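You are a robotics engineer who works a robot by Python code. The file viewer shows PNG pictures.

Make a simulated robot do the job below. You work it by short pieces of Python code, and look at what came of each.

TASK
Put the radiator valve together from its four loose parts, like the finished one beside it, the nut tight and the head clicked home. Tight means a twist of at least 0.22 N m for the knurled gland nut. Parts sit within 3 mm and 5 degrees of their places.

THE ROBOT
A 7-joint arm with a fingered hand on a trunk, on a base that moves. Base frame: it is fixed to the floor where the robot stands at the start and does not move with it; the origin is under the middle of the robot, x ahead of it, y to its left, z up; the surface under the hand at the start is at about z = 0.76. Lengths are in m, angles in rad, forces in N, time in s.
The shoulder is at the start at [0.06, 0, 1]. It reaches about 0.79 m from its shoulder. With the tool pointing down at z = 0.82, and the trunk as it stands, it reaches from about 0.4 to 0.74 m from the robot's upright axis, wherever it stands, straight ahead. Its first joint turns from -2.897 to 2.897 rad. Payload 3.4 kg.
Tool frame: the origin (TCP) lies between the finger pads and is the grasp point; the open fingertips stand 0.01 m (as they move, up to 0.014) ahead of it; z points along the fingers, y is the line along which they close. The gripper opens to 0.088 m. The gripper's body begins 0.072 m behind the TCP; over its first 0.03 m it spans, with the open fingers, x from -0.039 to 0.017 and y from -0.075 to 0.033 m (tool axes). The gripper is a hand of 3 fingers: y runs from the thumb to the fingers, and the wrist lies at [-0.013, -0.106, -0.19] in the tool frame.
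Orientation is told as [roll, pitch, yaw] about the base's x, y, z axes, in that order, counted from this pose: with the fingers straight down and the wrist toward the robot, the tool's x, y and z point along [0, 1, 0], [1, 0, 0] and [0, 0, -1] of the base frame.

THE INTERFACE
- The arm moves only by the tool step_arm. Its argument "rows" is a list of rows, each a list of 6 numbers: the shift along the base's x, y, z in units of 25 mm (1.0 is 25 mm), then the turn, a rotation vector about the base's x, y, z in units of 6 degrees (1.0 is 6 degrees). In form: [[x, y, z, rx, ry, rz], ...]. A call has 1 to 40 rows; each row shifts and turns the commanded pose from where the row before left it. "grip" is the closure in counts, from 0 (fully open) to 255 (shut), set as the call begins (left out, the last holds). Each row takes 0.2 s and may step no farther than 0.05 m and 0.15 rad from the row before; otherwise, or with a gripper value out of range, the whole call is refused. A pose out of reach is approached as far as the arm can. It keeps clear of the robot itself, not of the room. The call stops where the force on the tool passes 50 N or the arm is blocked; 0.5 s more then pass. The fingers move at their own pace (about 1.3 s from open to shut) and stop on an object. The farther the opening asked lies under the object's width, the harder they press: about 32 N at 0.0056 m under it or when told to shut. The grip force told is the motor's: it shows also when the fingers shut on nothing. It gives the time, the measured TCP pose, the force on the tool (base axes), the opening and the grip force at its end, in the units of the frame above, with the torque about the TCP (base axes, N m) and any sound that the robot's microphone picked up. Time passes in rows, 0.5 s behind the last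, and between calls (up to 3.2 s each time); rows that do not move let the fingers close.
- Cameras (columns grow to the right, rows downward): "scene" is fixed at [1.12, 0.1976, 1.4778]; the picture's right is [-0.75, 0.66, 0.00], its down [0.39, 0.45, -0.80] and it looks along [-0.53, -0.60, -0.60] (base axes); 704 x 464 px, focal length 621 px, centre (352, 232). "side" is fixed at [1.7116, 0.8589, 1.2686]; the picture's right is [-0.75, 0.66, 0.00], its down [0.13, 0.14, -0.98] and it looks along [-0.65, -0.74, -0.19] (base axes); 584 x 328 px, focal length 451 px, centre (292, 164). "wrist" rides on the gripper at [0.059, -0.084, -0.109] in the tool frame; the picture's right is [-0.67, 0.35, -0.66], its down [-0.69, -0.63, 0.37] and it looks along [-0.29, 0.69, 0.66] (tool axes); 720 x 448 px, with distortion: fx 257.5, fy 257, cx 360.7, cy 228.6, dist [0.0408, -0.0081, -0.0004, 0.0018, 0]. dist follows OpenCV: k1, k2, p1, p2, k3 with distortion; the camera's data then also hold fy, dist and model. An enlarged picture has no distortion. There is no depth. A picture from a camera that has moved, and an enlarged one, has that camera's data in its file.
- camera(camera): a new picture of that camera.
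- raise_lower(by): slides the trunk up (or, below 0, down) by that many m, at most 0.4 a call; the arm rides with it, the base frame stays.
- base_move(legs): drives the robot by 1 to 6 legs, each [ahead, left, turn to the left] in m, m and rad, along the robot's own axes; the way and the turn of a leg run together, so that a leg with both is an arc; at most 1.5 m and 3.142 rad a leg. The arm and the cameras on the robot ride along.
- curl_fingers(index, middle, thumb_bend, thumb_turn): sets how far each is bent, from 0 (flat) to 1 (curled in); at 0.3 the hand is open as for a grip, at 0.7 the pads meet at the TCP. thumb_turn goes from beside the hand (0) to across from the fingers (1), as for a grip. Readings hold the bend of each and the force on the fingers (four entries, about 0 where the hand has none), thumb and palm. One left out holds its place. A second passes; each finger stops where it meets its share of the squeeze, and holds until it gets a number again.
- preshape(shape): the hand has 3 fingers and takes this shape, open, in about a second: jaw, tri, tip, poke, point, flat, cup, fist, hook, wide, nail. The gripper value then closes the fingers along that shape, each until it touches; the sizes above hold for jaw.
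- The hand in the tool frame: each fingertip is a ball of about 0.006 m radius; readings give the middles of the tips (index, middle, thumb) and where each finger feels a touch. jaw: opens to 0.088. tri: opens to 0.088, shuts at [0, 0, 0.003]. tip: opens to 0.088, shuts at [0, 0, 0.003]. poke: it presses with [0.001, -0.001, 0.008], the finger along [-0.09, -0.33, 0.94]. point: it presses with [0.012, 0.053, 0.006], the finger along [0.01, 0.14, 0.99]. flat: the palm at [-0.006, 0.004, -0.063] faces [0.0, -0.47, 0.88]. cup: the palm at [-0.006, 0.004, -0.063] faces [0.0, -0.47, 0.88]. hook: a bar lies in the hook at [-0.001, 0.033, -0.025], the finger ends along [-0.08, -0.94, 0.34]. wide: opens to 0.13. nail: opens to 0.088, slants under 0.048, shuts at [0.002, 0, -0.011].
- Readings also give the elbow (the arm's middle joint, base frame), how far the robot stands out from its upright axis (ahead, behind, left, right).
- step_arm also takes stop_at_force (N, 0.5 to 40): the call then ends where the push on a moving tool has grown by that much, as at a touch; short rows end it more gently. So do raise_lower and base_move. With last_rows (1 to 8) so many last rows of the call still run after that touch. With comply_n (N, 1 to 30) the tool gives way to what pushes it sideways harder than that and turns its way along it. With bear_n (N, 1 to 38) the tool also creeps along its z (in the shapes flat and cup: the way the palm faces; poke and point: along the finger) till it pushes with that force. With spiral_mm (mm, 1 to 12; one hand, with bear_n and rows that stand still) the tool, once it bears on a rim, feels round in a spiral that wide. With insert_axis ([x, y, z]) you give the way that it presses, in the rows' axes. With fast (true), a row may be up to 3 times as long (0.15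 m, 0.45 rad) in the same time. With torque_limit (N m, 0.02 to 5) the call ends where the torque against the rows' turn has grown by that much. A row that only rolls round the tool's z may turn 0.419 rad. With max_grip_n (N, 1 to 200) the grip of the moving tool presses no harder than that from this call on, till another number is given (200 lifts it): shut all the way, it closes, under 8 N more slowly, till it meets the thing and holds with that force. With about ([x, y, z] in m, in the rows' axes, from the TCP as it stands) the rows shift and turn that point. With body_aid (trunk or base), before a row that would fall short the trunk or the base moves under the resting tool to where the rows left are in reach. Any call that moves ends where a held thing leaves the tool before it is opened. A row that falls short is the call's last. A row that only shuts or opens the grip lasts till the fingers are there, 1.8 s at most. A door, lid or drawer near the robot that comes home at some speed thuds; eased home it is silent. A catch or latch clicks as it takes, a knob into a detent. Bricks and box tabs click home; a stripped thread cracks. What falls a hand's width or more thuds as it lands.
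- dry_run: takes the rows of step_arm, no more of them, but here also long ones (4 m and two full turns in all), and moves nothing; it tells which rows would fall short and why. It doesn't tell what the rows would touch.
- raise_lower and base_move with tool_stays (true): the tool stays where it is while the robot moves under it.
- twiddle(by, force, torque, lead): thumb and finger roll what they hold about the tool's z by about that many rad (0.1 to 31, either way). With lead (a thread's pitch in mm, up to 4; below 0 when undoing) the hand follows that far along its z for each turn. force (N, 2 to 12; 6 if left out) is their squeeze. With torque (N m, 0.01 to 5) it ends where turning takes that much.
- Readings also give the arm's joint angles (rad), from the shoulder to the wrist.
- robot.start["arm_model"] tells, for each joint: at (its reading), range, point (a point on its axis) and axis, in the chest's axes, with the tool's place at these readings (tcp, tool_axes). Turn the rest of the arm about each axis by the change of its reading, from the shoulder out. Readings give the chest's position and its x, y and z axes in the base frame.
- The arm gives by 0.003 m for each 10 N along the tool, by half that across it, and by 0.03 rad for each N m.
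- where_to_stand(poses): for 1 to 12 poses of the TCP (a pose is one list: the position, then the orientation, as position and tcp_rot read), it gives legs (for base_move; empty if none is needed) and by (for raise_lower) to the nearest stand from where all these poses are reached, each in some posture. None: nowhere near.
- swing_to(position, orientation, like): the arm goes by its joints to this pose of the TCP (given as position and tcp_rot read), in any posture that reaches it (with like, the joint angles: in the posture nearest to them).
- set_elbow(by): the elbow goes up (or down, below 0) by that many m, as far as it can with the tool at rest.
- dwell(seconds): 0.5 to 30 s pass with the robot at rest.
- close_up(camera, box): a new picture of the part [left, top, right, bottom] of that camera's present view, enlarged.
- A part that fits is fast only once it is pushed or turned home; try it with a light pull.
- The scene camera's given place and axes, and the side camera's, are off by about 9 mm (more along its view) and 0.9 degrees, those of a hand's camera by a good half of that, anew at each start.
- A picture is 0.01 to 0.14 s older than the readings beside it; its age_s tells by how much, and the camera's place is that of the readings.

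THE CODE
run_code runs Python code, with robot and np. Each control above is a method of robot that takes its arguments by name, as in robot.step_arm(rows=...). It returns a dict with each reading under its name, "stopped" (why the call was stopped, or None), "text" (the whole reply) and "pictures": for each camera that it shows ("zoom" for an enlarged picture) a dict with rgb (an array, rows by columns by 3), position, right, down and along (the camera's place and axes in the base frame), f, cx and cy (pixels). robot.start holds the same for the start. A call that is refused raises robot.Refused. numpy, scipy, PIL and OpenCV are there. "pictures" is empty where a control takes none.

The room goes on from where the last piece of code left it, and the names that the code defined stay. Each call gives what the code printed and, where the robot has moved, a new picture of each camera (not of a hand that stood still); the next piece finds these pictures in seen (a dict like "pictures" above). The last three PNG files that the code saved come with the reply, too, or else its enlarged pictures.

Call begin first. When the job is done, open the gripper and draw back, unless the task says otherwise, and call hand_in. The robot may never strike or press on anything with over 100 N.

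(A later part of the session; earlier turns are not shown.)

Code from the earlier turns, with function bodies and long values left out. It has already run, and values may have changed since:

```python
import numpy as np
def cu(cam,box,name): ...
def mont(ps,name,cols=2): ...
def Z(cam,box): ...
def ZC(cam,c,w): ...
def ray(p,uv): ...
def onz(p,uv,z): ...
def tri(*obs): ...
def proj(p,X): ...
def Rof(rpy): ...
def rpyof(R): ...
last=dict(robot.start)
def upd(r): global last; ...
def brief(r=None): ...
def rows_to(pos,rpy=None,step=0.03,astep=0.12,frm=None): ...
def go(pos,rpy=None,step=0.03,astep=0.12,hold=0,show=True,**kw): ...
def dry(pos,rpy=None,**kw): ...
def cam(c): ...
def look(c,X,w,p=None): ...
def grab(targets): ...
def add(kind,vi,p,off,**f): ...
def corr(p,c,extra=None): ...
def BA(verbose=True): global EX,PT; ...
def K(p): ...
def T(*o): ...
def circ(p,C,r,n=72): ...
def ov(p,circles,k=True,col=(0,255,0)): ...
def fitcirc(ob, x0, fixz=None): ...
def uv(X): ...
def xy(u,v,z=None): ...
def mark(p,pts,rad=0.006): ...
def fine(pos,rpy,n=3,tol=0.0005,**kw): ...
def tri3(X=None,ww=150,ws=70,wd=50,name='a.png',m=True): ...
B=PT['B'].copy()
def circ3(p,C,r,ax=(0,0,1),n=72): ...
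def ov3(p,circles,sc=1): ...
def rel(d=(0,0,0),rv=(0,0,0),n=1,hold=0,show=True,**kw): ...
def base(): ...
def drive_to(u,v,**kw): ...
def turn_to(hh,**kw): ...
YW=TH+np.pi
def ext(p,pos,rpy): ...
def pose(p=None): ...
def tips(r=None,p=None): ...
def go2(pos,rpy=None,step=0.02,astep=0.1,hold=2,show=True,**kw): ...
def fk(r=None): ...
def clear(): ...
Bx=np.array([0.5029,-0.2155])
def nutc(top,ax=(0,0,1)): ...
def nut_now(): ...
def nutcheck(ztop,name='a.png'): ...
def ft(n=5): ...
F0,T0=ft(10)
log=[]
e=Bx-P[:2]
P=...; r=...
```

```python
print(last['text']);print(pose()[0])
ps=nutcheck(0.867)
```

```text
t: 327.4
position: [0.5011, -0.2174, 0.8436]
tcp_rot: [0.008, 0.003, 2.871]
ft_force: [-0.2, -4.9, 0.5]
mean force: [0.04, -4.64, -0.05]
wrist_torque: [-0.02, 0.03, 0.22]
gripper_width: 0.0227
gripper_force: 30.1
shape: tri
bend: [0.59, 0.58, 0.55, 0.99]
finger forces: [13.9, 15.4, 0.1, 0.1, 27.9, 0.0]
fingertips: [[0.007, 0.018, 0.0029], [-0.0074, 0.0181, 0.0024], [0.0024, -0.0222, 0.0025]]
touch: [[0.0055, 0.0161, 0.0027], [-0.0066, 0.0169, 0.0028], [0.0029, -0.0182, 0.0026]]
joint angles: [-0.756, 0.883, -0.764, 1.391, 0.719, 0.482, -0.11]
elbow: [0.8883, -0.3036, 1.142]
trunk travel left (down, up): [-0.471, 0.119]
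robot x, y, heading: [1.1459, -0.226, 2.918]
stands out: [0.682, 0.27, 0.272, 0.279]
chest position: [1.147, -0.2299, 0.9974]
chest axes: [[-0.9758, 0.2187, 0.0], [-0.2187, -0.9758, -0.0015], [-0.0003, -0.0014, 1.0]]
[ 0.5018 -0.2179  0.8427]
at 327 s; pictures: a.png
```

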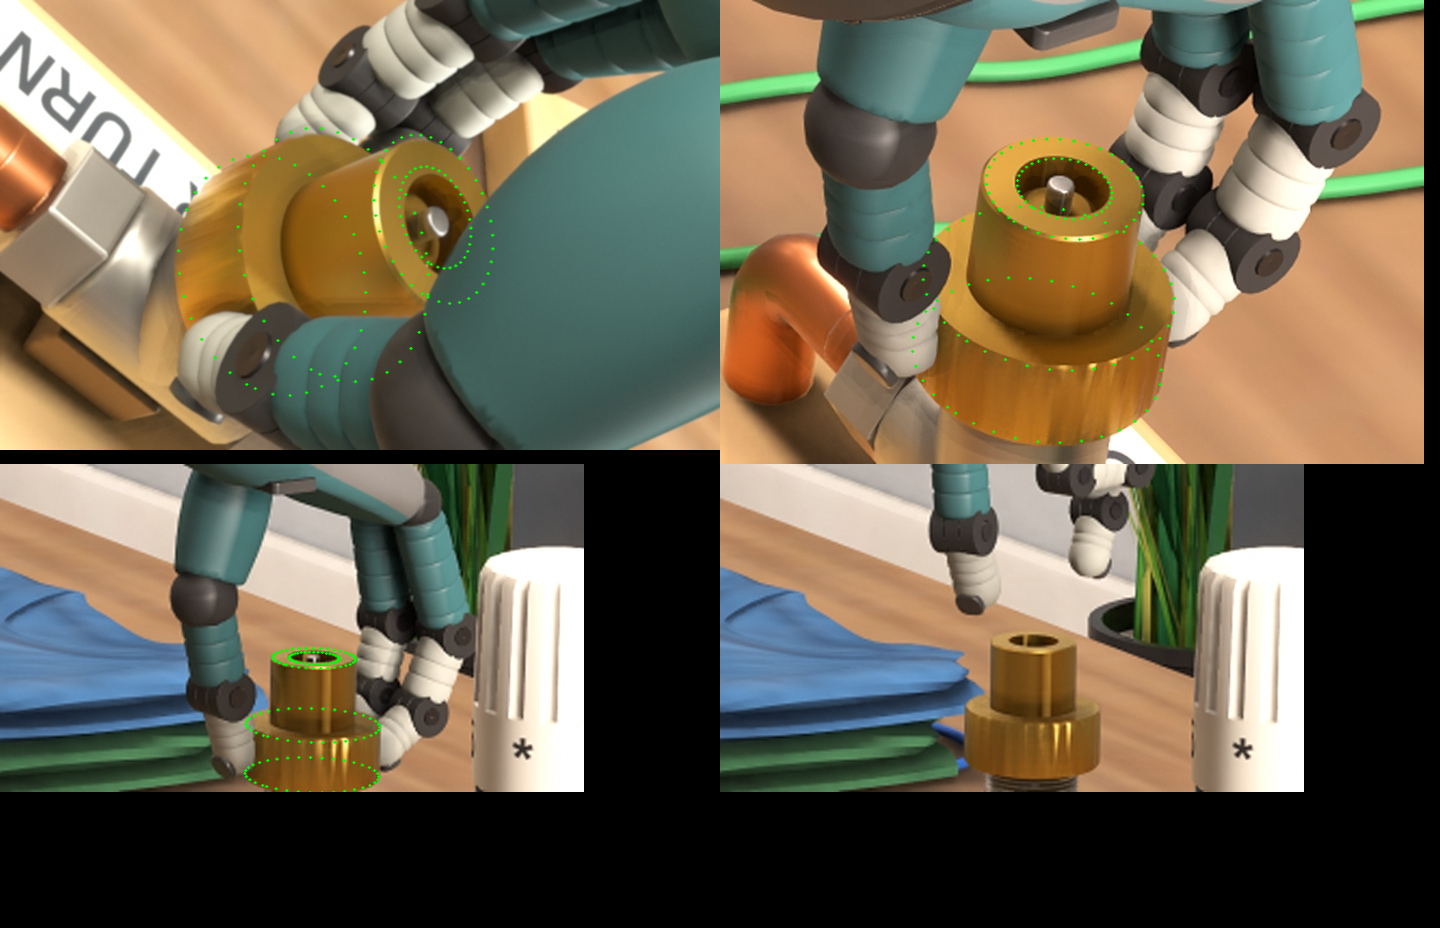

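```python
r=rel(n=4,grip=95,show=False);print([l for l in r['text'].split('\n') if 'sound' in l])
r=rel([0,0,0.07],n=7,hold=1,show=False)
RING=np.array([0.686,-0.3317,0.769])
Y4=YW+0.35
r=go2(xy(0.60,-0.075,0.92),[0,0,Y4],step=0.015,astep=0.07,grip=80);clear()
nut_d=look('side',[0.518,-0.16,0.86],90)
r=go2(xy(0.7477,-0.10,0.89),[0,0,Y4],step=0.02);clear()
rows=rows_to([RING[0],RING[1],0.77],[0,0,Y4]);print(robot.dry_run(rows=rows)['text'])
r=go2([RING[0],RING[1],0.82],[0,0,Y4],step=0.012,stop_at_force=4);clear()
ps=tri3(RING+[0,0,0.01],ww=200,ws=100,wd=60,m=False)
mont([ov3(p,[(RING,0.0215),(RING,0.0125)]) for p in ps]+[nut_d],'a.png');print(r['text'])
```

```text
[]
est [ 0.5614 -0.2251  0.9223] [-0.0037 -0.0029 -3.0481] err mm [ 0.1 -0.3  2.3] F [0.38, -0.47, -0.22] stop None
elbow uv [ 0.9877 -0.0112  1.2194] wrist uv [ 0.6947 -0.0279  1.1119] tcp [ 0.599  -0.0756  0.9222] link-axis to stand [0.411 0.309 0.227 0.176 0.178 0.178] q [-0.688, 0.457, -0.62, 1.663, 0.682, 0.525, -0.611]
est [ 0.6997 -0.2888  0.8889] [ 0.003  -0.0011 -3.0492] err mm [ 1.8 -2.3 -1.1] F [0.16, -0.35, 0.1] stop None
elbow uv [1.0754 0.055  1.2587] wrist uv [ 0.8431 -0.0526  1.0795] tcp [ 0.7483 -0.101   0.8896] link-axis to stand [0.445 0.424 0.325 0.176 0.145 0.102] q [-1.3, -0.01, -0.908, 2.297, -0.246, 0.213, 0.3]
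every row is in reach
fingertips at the last pose, as now bent (base frame): [[0.65, -0.34, 0.766], [0.649, -0.326, 0.766], [0.723, -0.326, 0.767]]
est [ 0.6853 -0.3296  0.8201] [ 0.0026  0.0001 -3.0491] err mm [-0.7  2.1  0.1] F [-0.15, -0.43, -0.19] stop None
elbow uv [ 1.0376 -0.015   1.2382] wrist uv [ 0.8396 -0.0966  1.0106] tcp [ 0.7445 -0.1452  0.8207] link-axis to stand [0.424 0.35  0.256 0.138 0.104 0.058] q [-0.993, 0.298, -0.504, 2.244, 0.18, 0.002, 0.063]
t: 339.9
position: [0.686, -0.3286, 0.8206]
tcp_rot: [0.003, 0.0, -3.048]
ft_force: [-0.5, 0.5, 0.2]
mean force: [-0.15, -0.43, -0.19]
wrist_torque: [-0.02, -0.01, -0.01]
gripper_width: 0.0609
gripper_force: 0.0
shape: tri
bend: [0.42, 0.43, 0.43, 0.99]
finger forces: [0.0, 0.0, 0.0, 0.0, 0.1, 0.0]
fingertips: [[0.0071, 0.036, 0.0036], [-0.0067, 0.0357, 0.0036], [-0.0005, -0.0367, 0.0025]]
joint angles: [-0.993, 0.298, -0.504, 2.244, 0.18, 0.002, 0.063]
elbow: [1.0029, -0.2776, 1.2362]
joints allow a turn about the tool's z of: [0.0, 0.0]
trunk travel left (down, up): [-0.471, 0.119]
robot x, y, heading: [1.1459, -0.226, 2.918]
stands out: [0.489, 0.27, 0.272, 0.279]
chest position: [1.1464, -0.2295, 0.9979]
chest axes: [[-0.9758, 0.2187, 0.0004], [-0.2187, -0.9758, -0.0009], [0.0002, -0.0009, 1.0]]
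at 340 s; pictures: scene, wrist, side, a.png
```

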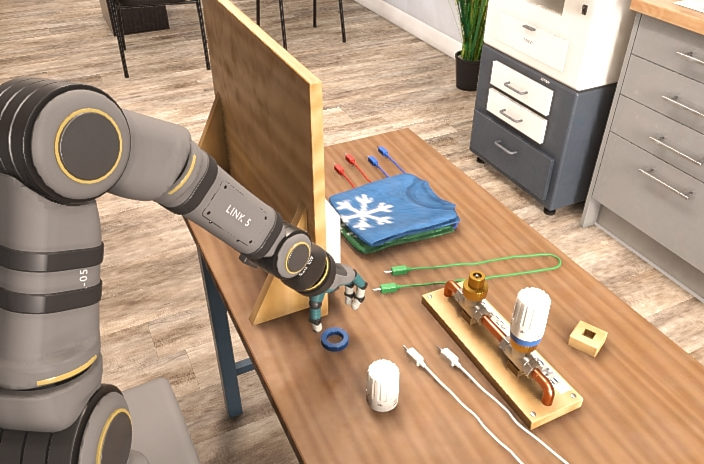

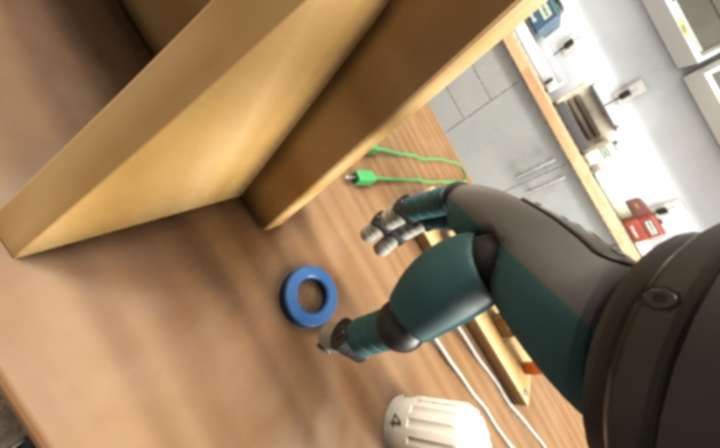

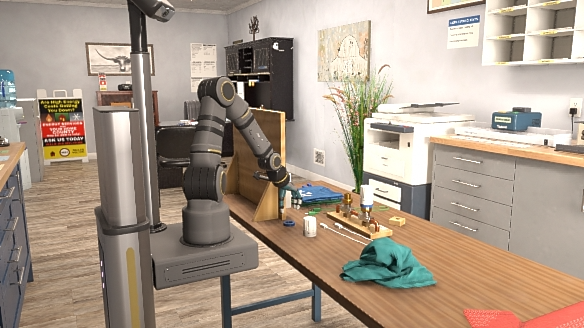

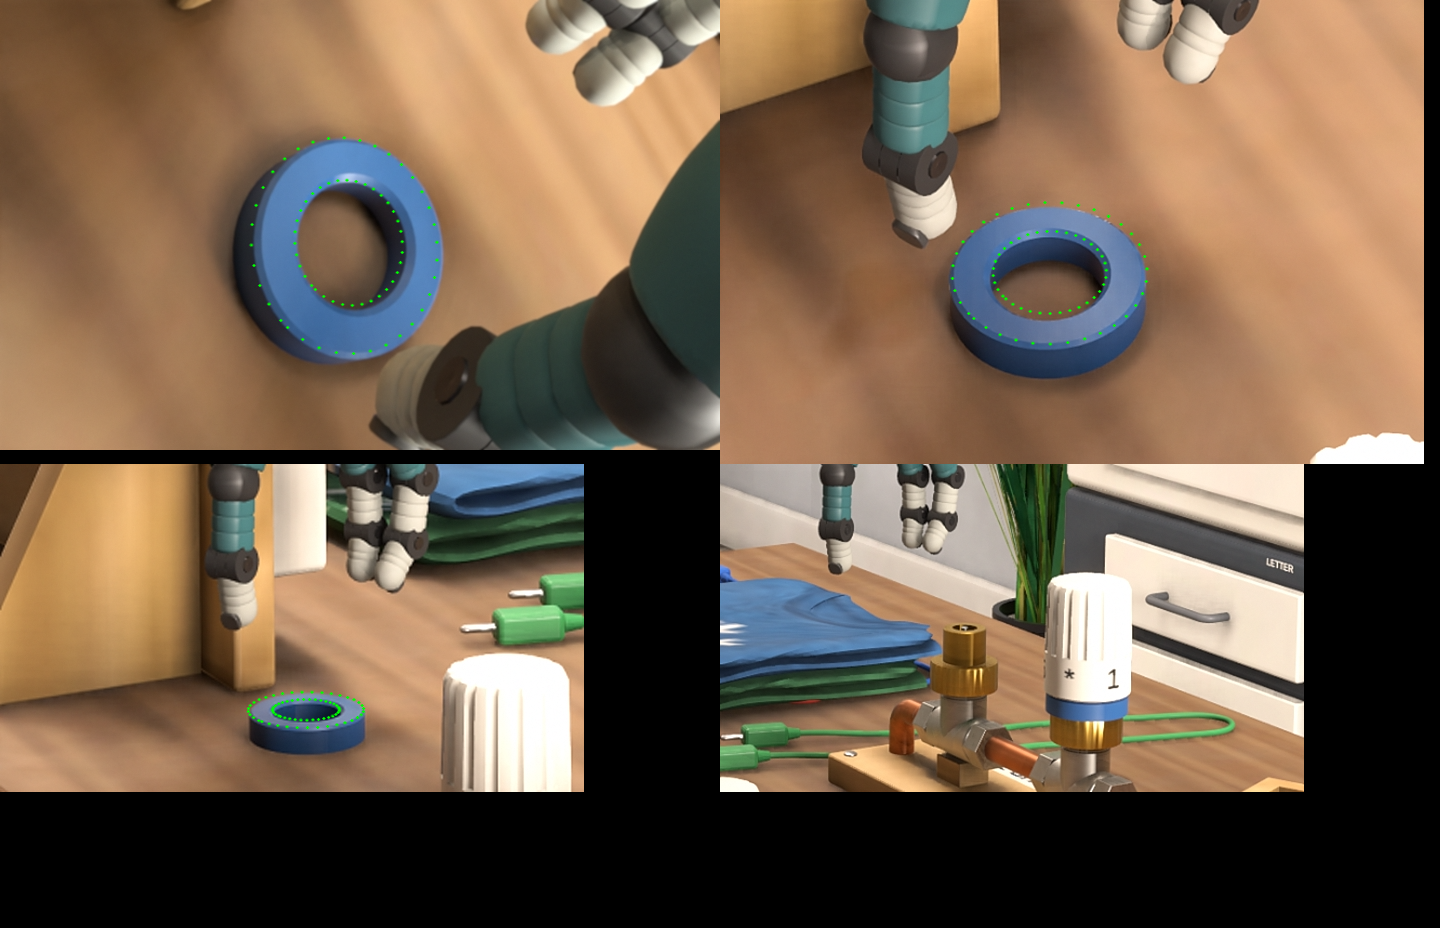

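```python
r=upd(robot.raise_lower(by=-0.08,tool_stays=True));clear()
RING=np.array([0.6862,-0.3314,0.769])
r=go2([RING[0],RING[1],0.785],[0,0,Y4],step=0.008,stop_at_force=4);clear()
ps=tri3(RING+[0,0,0.005],ww=200,ws=100,wd=60,m=False)
mont([mark(dict(p,rgb=ov3(p,[(RING,0.0215),(RING,0.0125)])),tips()) for p in ps],'b.png')
P,R=pose();e=RING[:2]-P[:2]
r=rel([0.7*e[0],0.7*e[1],0.774-P[2]],n=4,hold=2,stop_at_force=3,show=False);print(pose()[0],r['stopped'],r['ft_force'])
if not r['stopped']:
    r=rel([0,0,-0.008],n=10,hold=2,stop_at_force=2.5,show=False);print(pose()[0],r['stopped'],r['ft_force'])
print(r['text'])
ps=tri3(RING+[0,0,0.005],ww=200,ws=100,wd=60,m=False)
mont([mark(dict(p,rgb=ov3(p,[(RING,0.0215),(RING,0.0125)])),tips()) for p in ps],'a.png')
```

```text
elbow uv [1.0778 0.0201 1.1766] wrist uv [ 0.8397 -0.0959  1.0108] tcp [ 0.7457 -0.1432  0.8201] link-axis to stand [0.441 0.395 0.297 0.138 0.105 0.06 ] q [-1.567, 0.12, -1.086, 2.187, -0.063, 0.271, 0.26]
est [ 0.6855 -0.3308  0.784 ] [ 0.0001  0.001  -3.0476] err mm [-0.7  0.6 -1. ] F [0.23, -0.02, -0.18] stop None
elbow uv [ 1.0654 -0.001   1.1701] wrist uv [ 0.8419 -0.0959  0.9733] tcp [ 0.7472 -0.1437  0.7831] link-axis to stand [0.434 0.373 0.28  0.14  0.106 0.059] q [-1.321, 0.208, -0.84, 2.231, 0.129, 0.14, 0.106]
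[ 0.688  -0.3326  0.7738] None [0.0, -1.0, -0.3]
[ 0.6868 -0.3318  0.7699] stopped in row 8: the force on the tool changed by as much as was asked; the commanded pose now lies on the row's line, as far along as the tool got [-0.1, -0.2, 2.3]
t: 347.2
position: [0.687, -0.33, 0.7693]
tcp_rot: [0.001, -0.002, -3.047]
ft_force: [-0.1, -0.2, 2.3]
wrist_torque: [-0.01, 0.05, 0.02]
gripper_width: 0.0609
gripper_force: 0.0
shape: tri
bend: [0.42, 0.43, 0.42, 0.99]
finger forces: [0.0, 1.1, 0.1, 0.0, 0.0, 0.0]
fingertips: [[0.0071, 0.036, 0.0036], [-0.0072, 0.0362, 0.0028], [-0.0005, -0.0367, 0.0025]]
touch: [-, [-0.009, 0.0362, 0.0097], -]
joint angles: [-1.223, 0.241, -0.733, 2.239, 0.176, 0.091, 0.073]
elbow: [1.0215, -0.2733, 1.1665]
joints allow a turn about the tool's z of: [3.316, 0.0]
trunk travel left (down, up): [-0.394, 0.196]
robot x, y, heading: [1.1459, -0.226, 2.918]
stands out: [0.488, 0.27, 0.272, 0.279]
chest position: [1.1474, -0.2282, 0.9198]
chest axes: [[-0.9758, 0.2187, 0.0006], [-0.2187, -0.9758, -0.0008], [0.0004, -0.0009, 1.0]]
stopped in row 8: the force on the tool changed by as much as was asked; the commanded pose now lies on the row's line, as far along as the tool got
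at 347 s; pictures: scene, wrist, side, b.png, a.png
```

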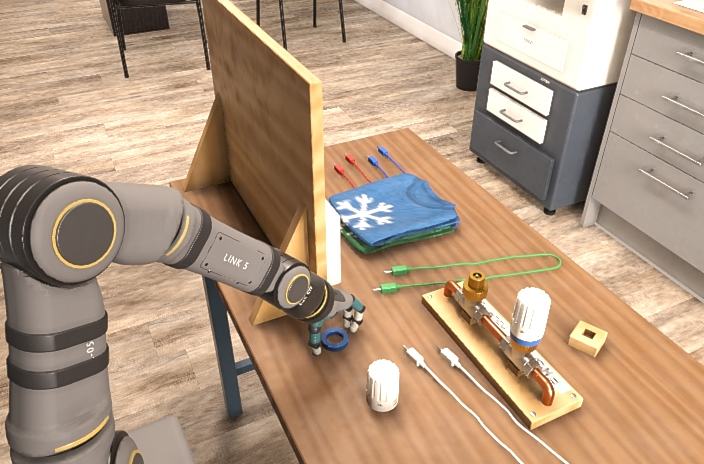

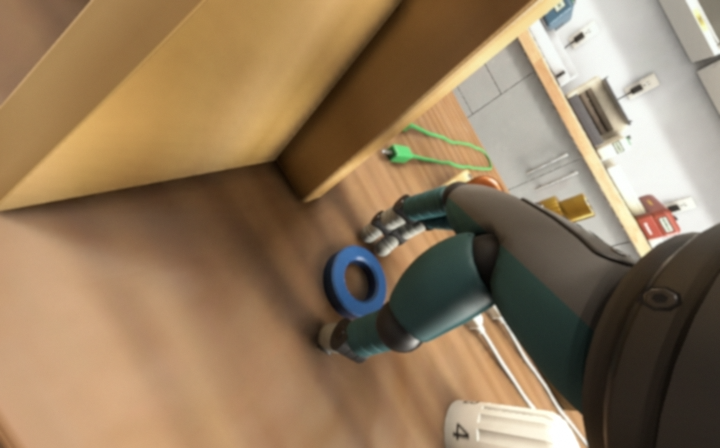

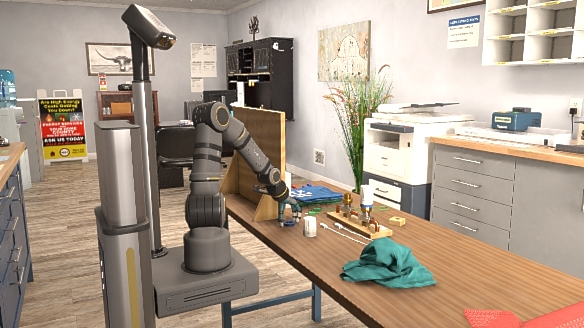

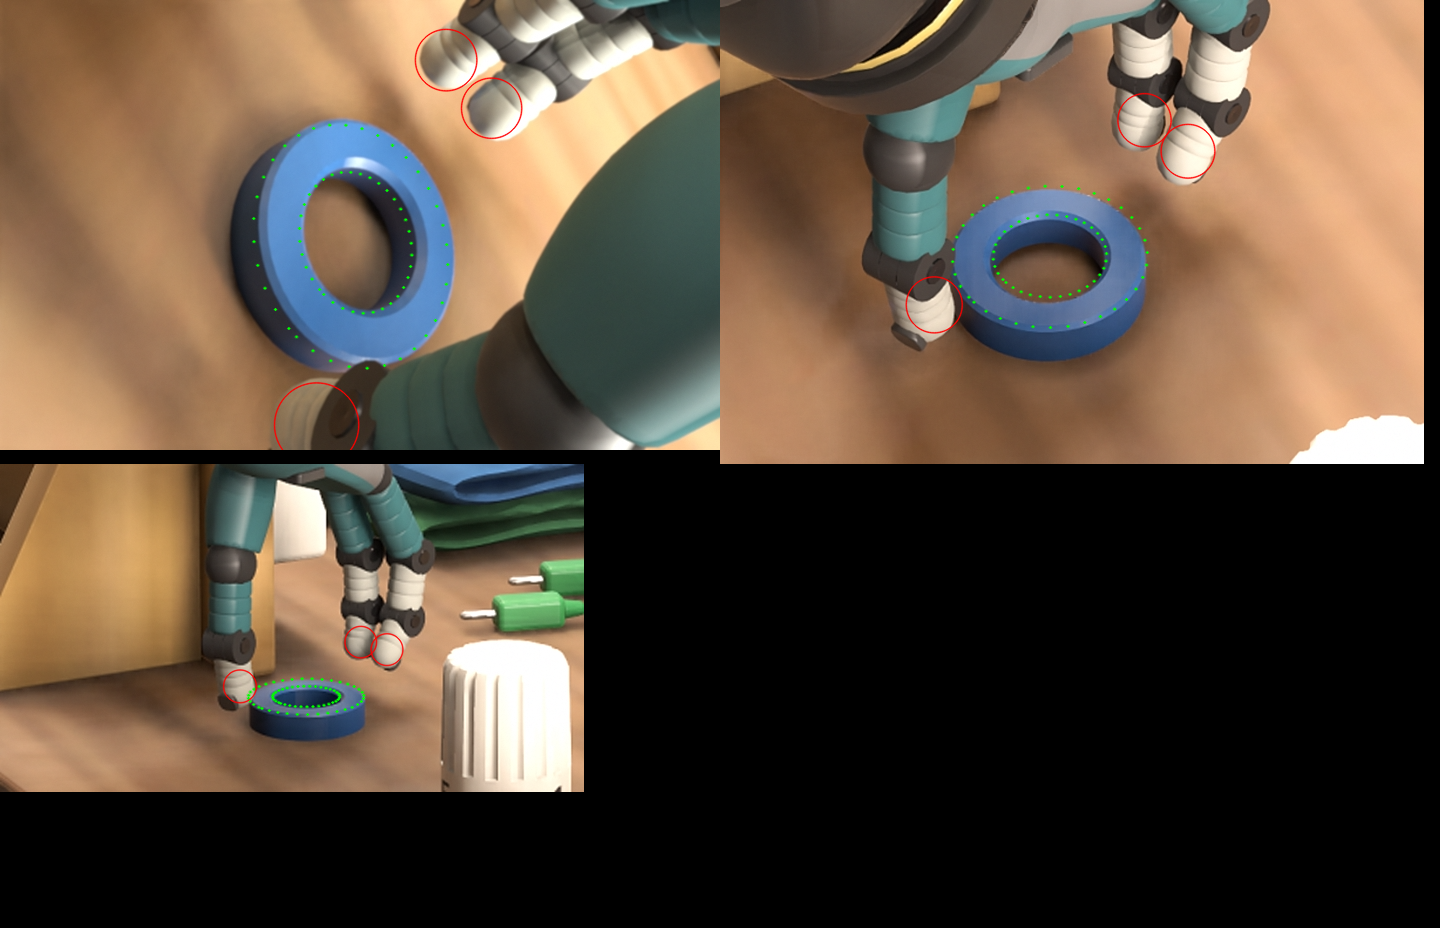

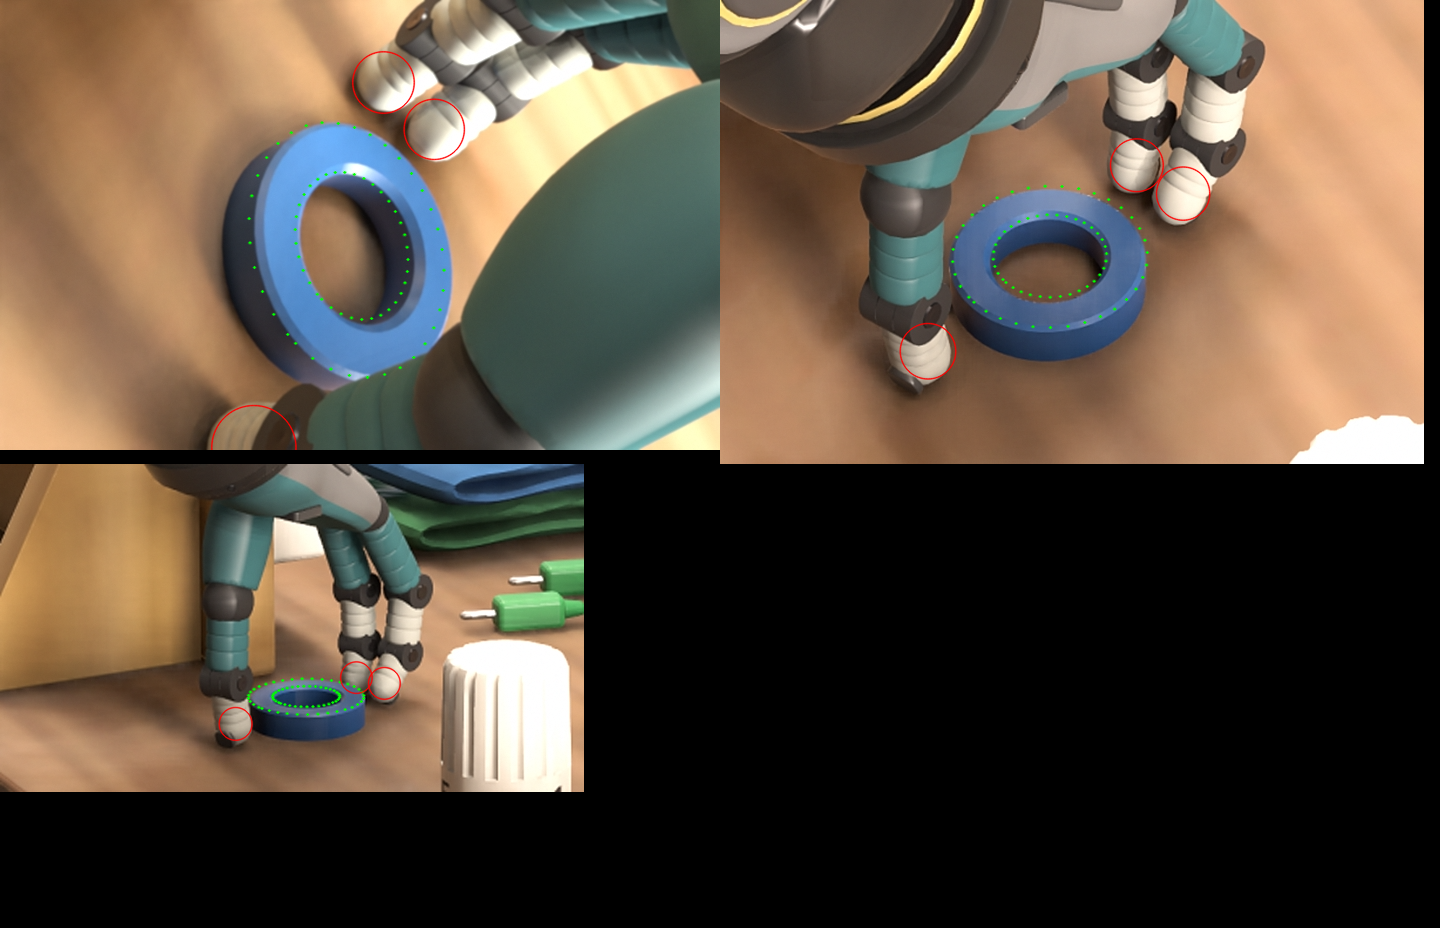

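```python
r=rel([0,0,0.0003],n=1,hold=5,grip=255,max_grip_n=6,show=False);print(r['text'])
r=rel(n=3,grip=255,max_grip_n=8,show=False)
r=rel([0,0,0.02],n=5,hold=2,show=False);print(r['text'])
P,R=pose()
ps=tri3(P+[0,0,0.0],ww=200,ws=100,wd=60,m=False)
```

```text
t: 349.5
position: [0.6881, -0.3305, 0.7704]
tcp_rot: [0.003, 0.0, -3.047]
ft_force: [0.0, -0.5, 1.2]
mean force: [0.08, 0.0, 0.24]
wrist_torque: [-0.03, -0.01, 0.03]
gripper_width: 0.0362
gripper_force: 5.5
shape: tri
bend: [0.55, 0.55, 0.53, 1.0]
finger forces: [1.8, 2.7, 0.0, 0.0, 4.3, 0.1]
fingertips: [[0.0065, 0.022, 0.0035], [-0.0065, 0.023, 0.0031], [-0.0005, -0.0272, 0.0021]]
touch: [[0.0063, 0.0181, 0.0034], [-0.0064, 0.0191, 0.0026], [-0.001, -0.0229, 0.0024]]
joint angles: [-1.234, 0.236, -0.745, 2.241, 0.171, 0.094, 0.077]
elbow: [1.0272, -0.2774, 1.1663]
joints allow a turn about the tool's z of: [3.316, 0.0]
trunk travel left (down, up): [-0.394, 0.196]
robot x, y, heading: [1.1459, -0.226, 2.918]
stands out: [0.48, 0.27, 0.272, 0.279]
chest position: [1.1473, -0.2282, 0.9198]
chest axes: [[-0.9758, 0.2187, 0.0004], [-0.2187, -0.9758, -0.0009], [0.0002, -0.0009, 1.0]]
t: 351.9
position: [0.688, -0.3304, 0.7904]
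tcp_rot: [0.001, 0.0, -3.047]
ft_force: [0.1, -0.2, 0.1]
mean force: [0.25, -0.1, -0.11]
wrist_torque: [-0.02, 0.0, -0.02]
gripper_width: 0.0349
gripper_force: 8.0
shape: tri
bend: [0.55, 0.55, 0.54, 1.0]
finger forces: [4.0, 4.1, 0.0, 0.0, 7.7, 0.0]
fingertips: [[0.0065, 0.022, 0.0035], [-0.0065, 0.023, 0.0031], [0.0001, -0.0269, 0.0027]]
touch: [[0.0061, 0.018, 0.003], [-0.0062, 0.0188, 0.0031], [-0.0009, -0.0229, 0.0029]]
joint angles: [-1.386, 0.194, -0.901, 2.225, 0.094, 0.162, 0.141]
elbow: [1.0364, -0.2685, 1.1702]
joints allow a turn about the tool's z of: [3.142, 0.0]
trunk travel left (down, up): [-0.394, 0.196]
robot x, y, heading: [1.1459, -0.226, 2.918]
stands out: [0.481, 0.27, 0.272, 0.279]
chest position: [1.1473, -0.2282, 0.9198]
chest axes: [[-0.9758, 0.2187, 0.0005], [-0.2187, -0.9758, -0.0008], [0.0003, -0.0009, 1.0]]
at 352 s; pictures: scene, wrist, side, a.png
```

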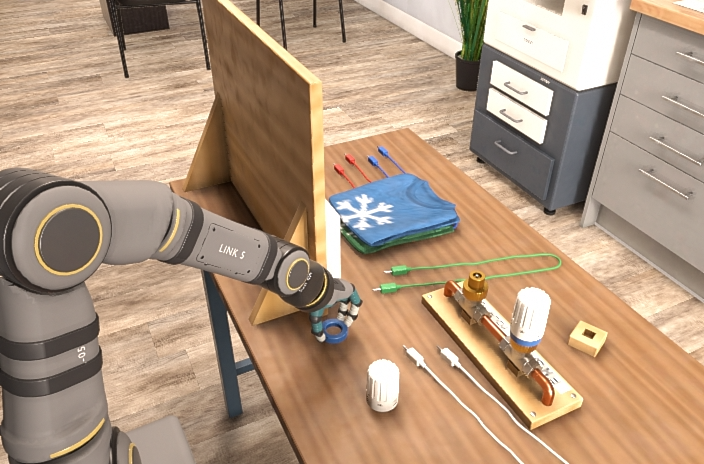

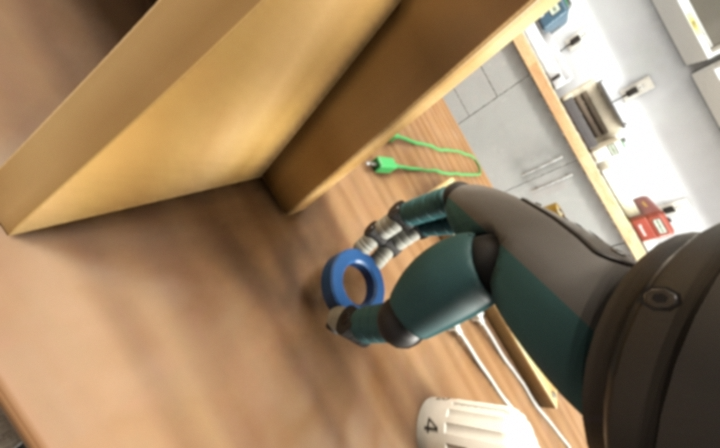

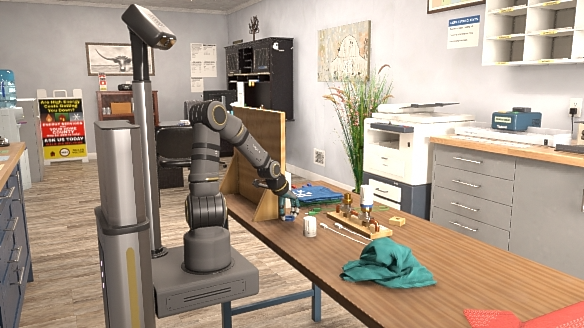

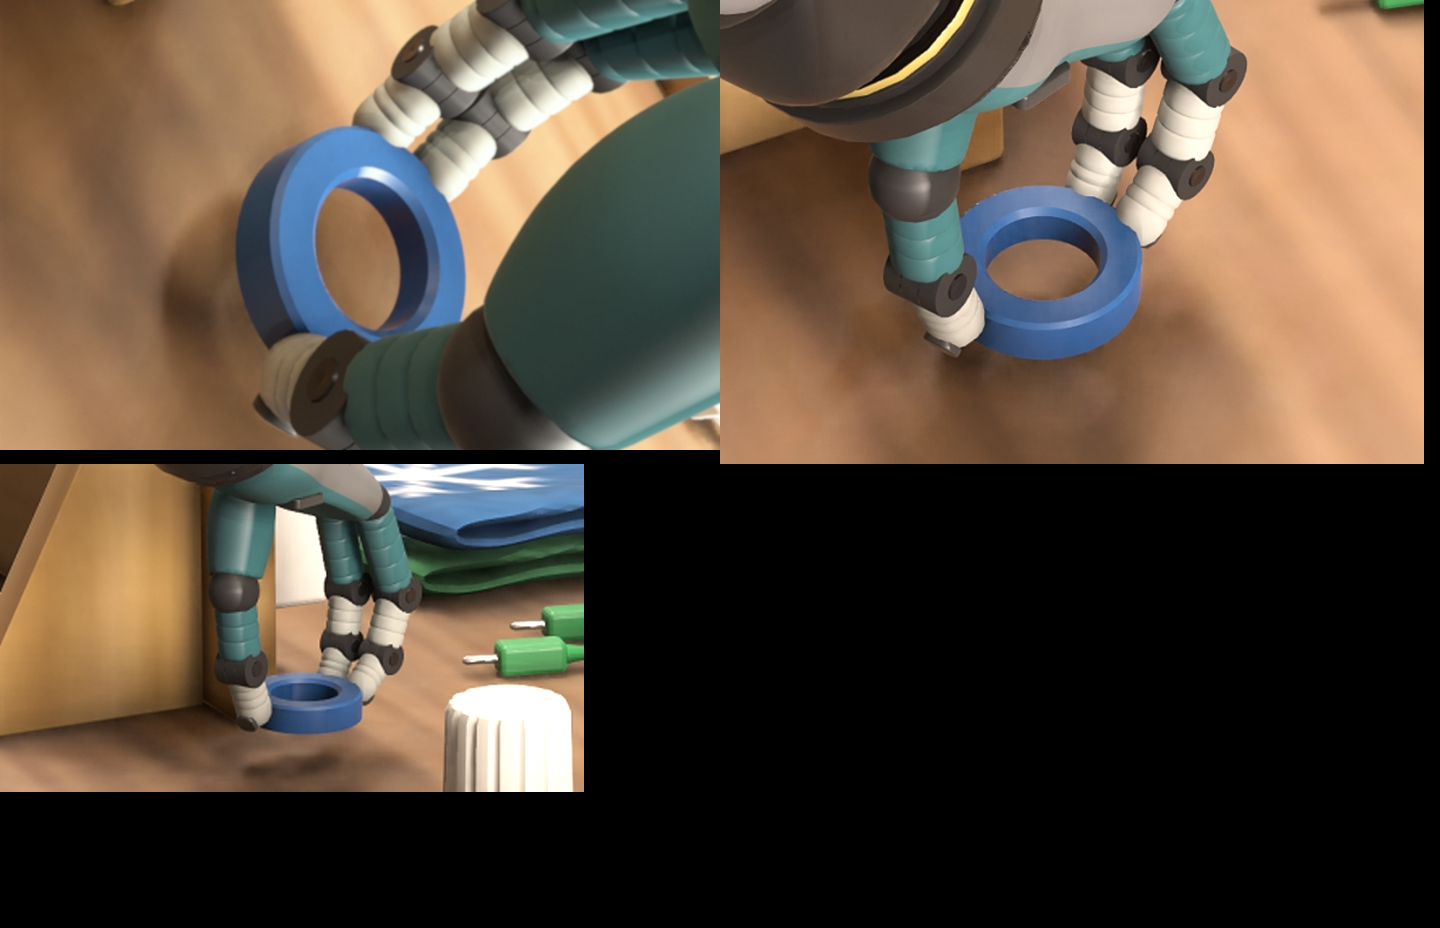

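```python
r=go2(xy(0.7477,-0.13,0.86),[0,0,Y4],step=0.015,hold=0);clear()
r=go2(xy(0.72,-0.075,0.91),[0,0,Y4],step=0.015,hold=0);clear()
Y5=YW+0.12
r=go2(xy(0.58,-0.075,0.91),[0,0,Y5],step=0.015,astep=0.05,hold=0);clear()
r=go2([Bx[0]-0.002,Bx[1],0.892],[0,0,Y5],step=0.01,stop_at_force=4);clear()
print(r['finger forces'])
ps=tri3([B[0],B[1],0.878],ww=180,ws=85,wd=50,m=False)
```

```text
est [ 0.6912 -0.315   0.8604] [-0.0009 -0.0005 -3.0486] err mm [0.9 0.5 0.4] F [0.4, 0.6, -0.1] stop None
elbow uv [1.0724 0.0877 1.1798] wrist uv [ 0.8431 -0.0801  1.0497] tcp [ 0.7483 -0.1284  0.8597] link-axis to stand [0.447 0.433 0.331 0.153 0.12  0.075] q [-1.67, -0.147, -1.14, 2.175, -0.578, 0.445, 0.628]
est [ 0.6776 -0.2564  0.9093] [ 0.0015  0.0011 -3.0466] err mm [ 0.2 -1.1 -0.7] F [-0.4, -0.1, -0.1] stop None
elbow uv [1.0678 0.143  1.1689] wrist uv [ 0.8146 -0.0262  1.0987] tcp [ 0.7198 -0.0742  0.9086] link-axis to stand [0.447 0.462 0.37  0.188 0.164 0.129] q [-1.627, -0.354, -1.175, 2.061, -0.625, 0.634, 0.45]
est [ 0.5407 -0.2198  0.9076] [ 0.0052 -0.0033  3.0062] err mm [-1.2 -0.1 -2.4] F [0.4, 1.1, 0.3] stop None
elbow uv [0.9482 0.1143 1.1241] wrist uv [ 0.6822 -0.0477  1.0982] tcp [ 0.5779 -0.0738  0.9088] link-axis to stand [0.429 0.373 0.291 0.163 0.163 0.176] q [-2.639, -0.607, -2.087, 1.445, -0.911, 0.836, 0.658]
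est [ 0.4995 -0.2143  0.8941] [-0.0032  0.0013  3.0079] err mm [-1.4  1.2  2.1] F [-0.23, -0.06, 0.65] stop None
elbow uv [0.9062 0.111  1.0838] wrist uv [ 0.6415 -0.055   1.0835] tcp [ 0.5385 -0.0797  0.8932] link-axis to stand [0.419 0.35  0.279 0.174 0.174 0.196] q [-2.745, -0.833, -2.044, 1.216, -1.094, 0.944, 0.644]
[3.9, 4.6, 0.1, 0.0, 7.8, 0.0]
at 360 s; pictures: scene, wrist, side, a.png
```

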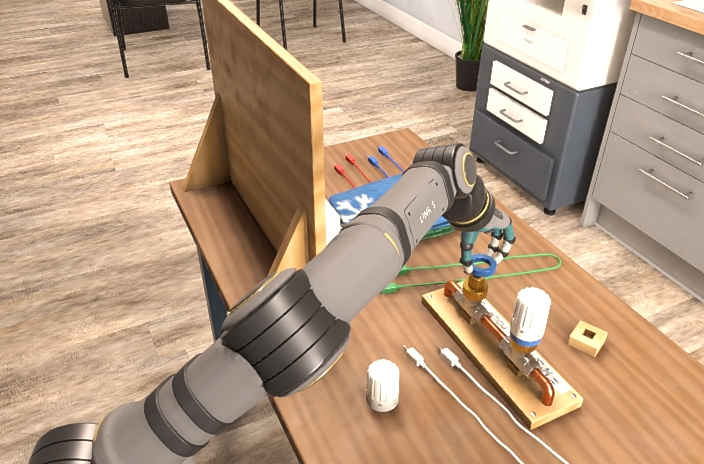

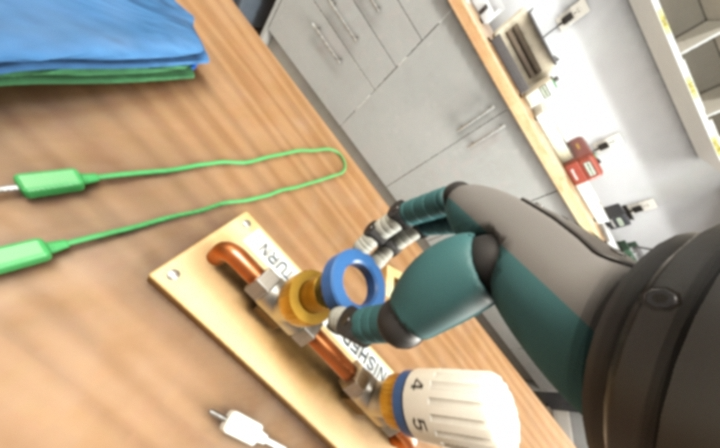

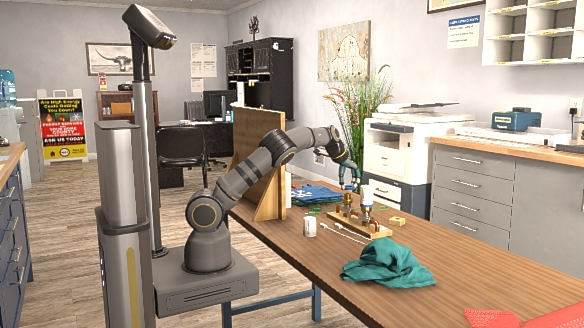

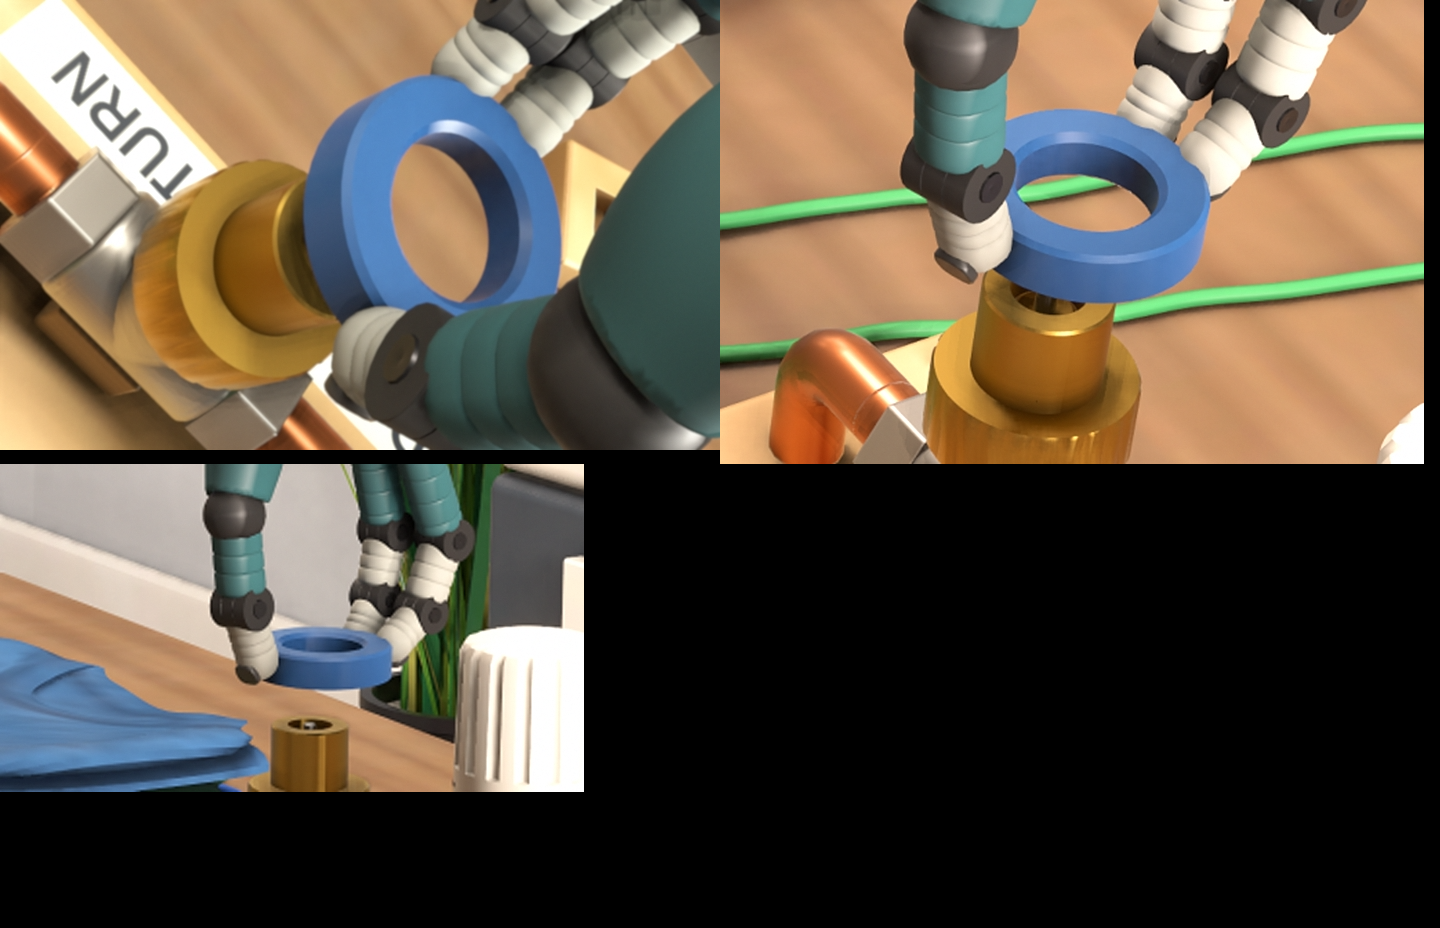

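```python
Rt,e=T((ps[0],(461,217)),(ps[1],(1090-720,182)),(ps[2],(326,642-464)));P,R=pose();print(Rt,e,P)
def ringc(top,ax=(0,0,1)): return [(top,0.0205,ax),(top,0.0138,ax),(top-np.array(ax)*0.009,0.0215,ax)]
mont([ov3(p,ringc(Rt)+nutc(np.array([*Bx,0.867]))[::2]) for p in ps],'b.png')
OFF=R.T@(Rt-P)
def held():
    P,R=pose();return P+R@OFF
def nudge(z=None,g=0.7,n=3,dz=None,**kw):
    h=held();e=Bx-h[:2]
    d=[g*e[0],g*e[1],(z-h[2]) if dz is None else dz]
    r=rel(d,n=n,hold=2,show=False,**kw);h=held()
    print('off mm',np.round((h[:2]-Bx)*1000,1),'z',round(h[2],4),r.get('mean force',r['ft_force']),r['stopped'],[l for l in r['text'].split('\n') if 'sound' in l or 'click' in l]);return r
r=nudge(0.885,0.8,stop_at_force=3);r=nudge(0.880,0.5,stop_at_force=3)
ps=tri3([B[0],B[1],0.872],ww=180,ws=85,wd=50,m=False)
mont([ov3(p,ringc(np.array([*Bx,held()[2]]))) for p in ps],'a.png')
```

```text
[ 0.5014 -0.212   0.8941] [0.0006, 0.0001, 0.0007] [ 0.4995 -0.2143  0.8941]
off mm [0.1 0.3] z 0.8848 [-0.34, -0.13, 0.14] None []
off mm [0.1 0.4] z 0.8809 [-0.3, 0.3, -0.06] None []
at 363 s; pictures: scene, wrist, side, b.png, a.png
```

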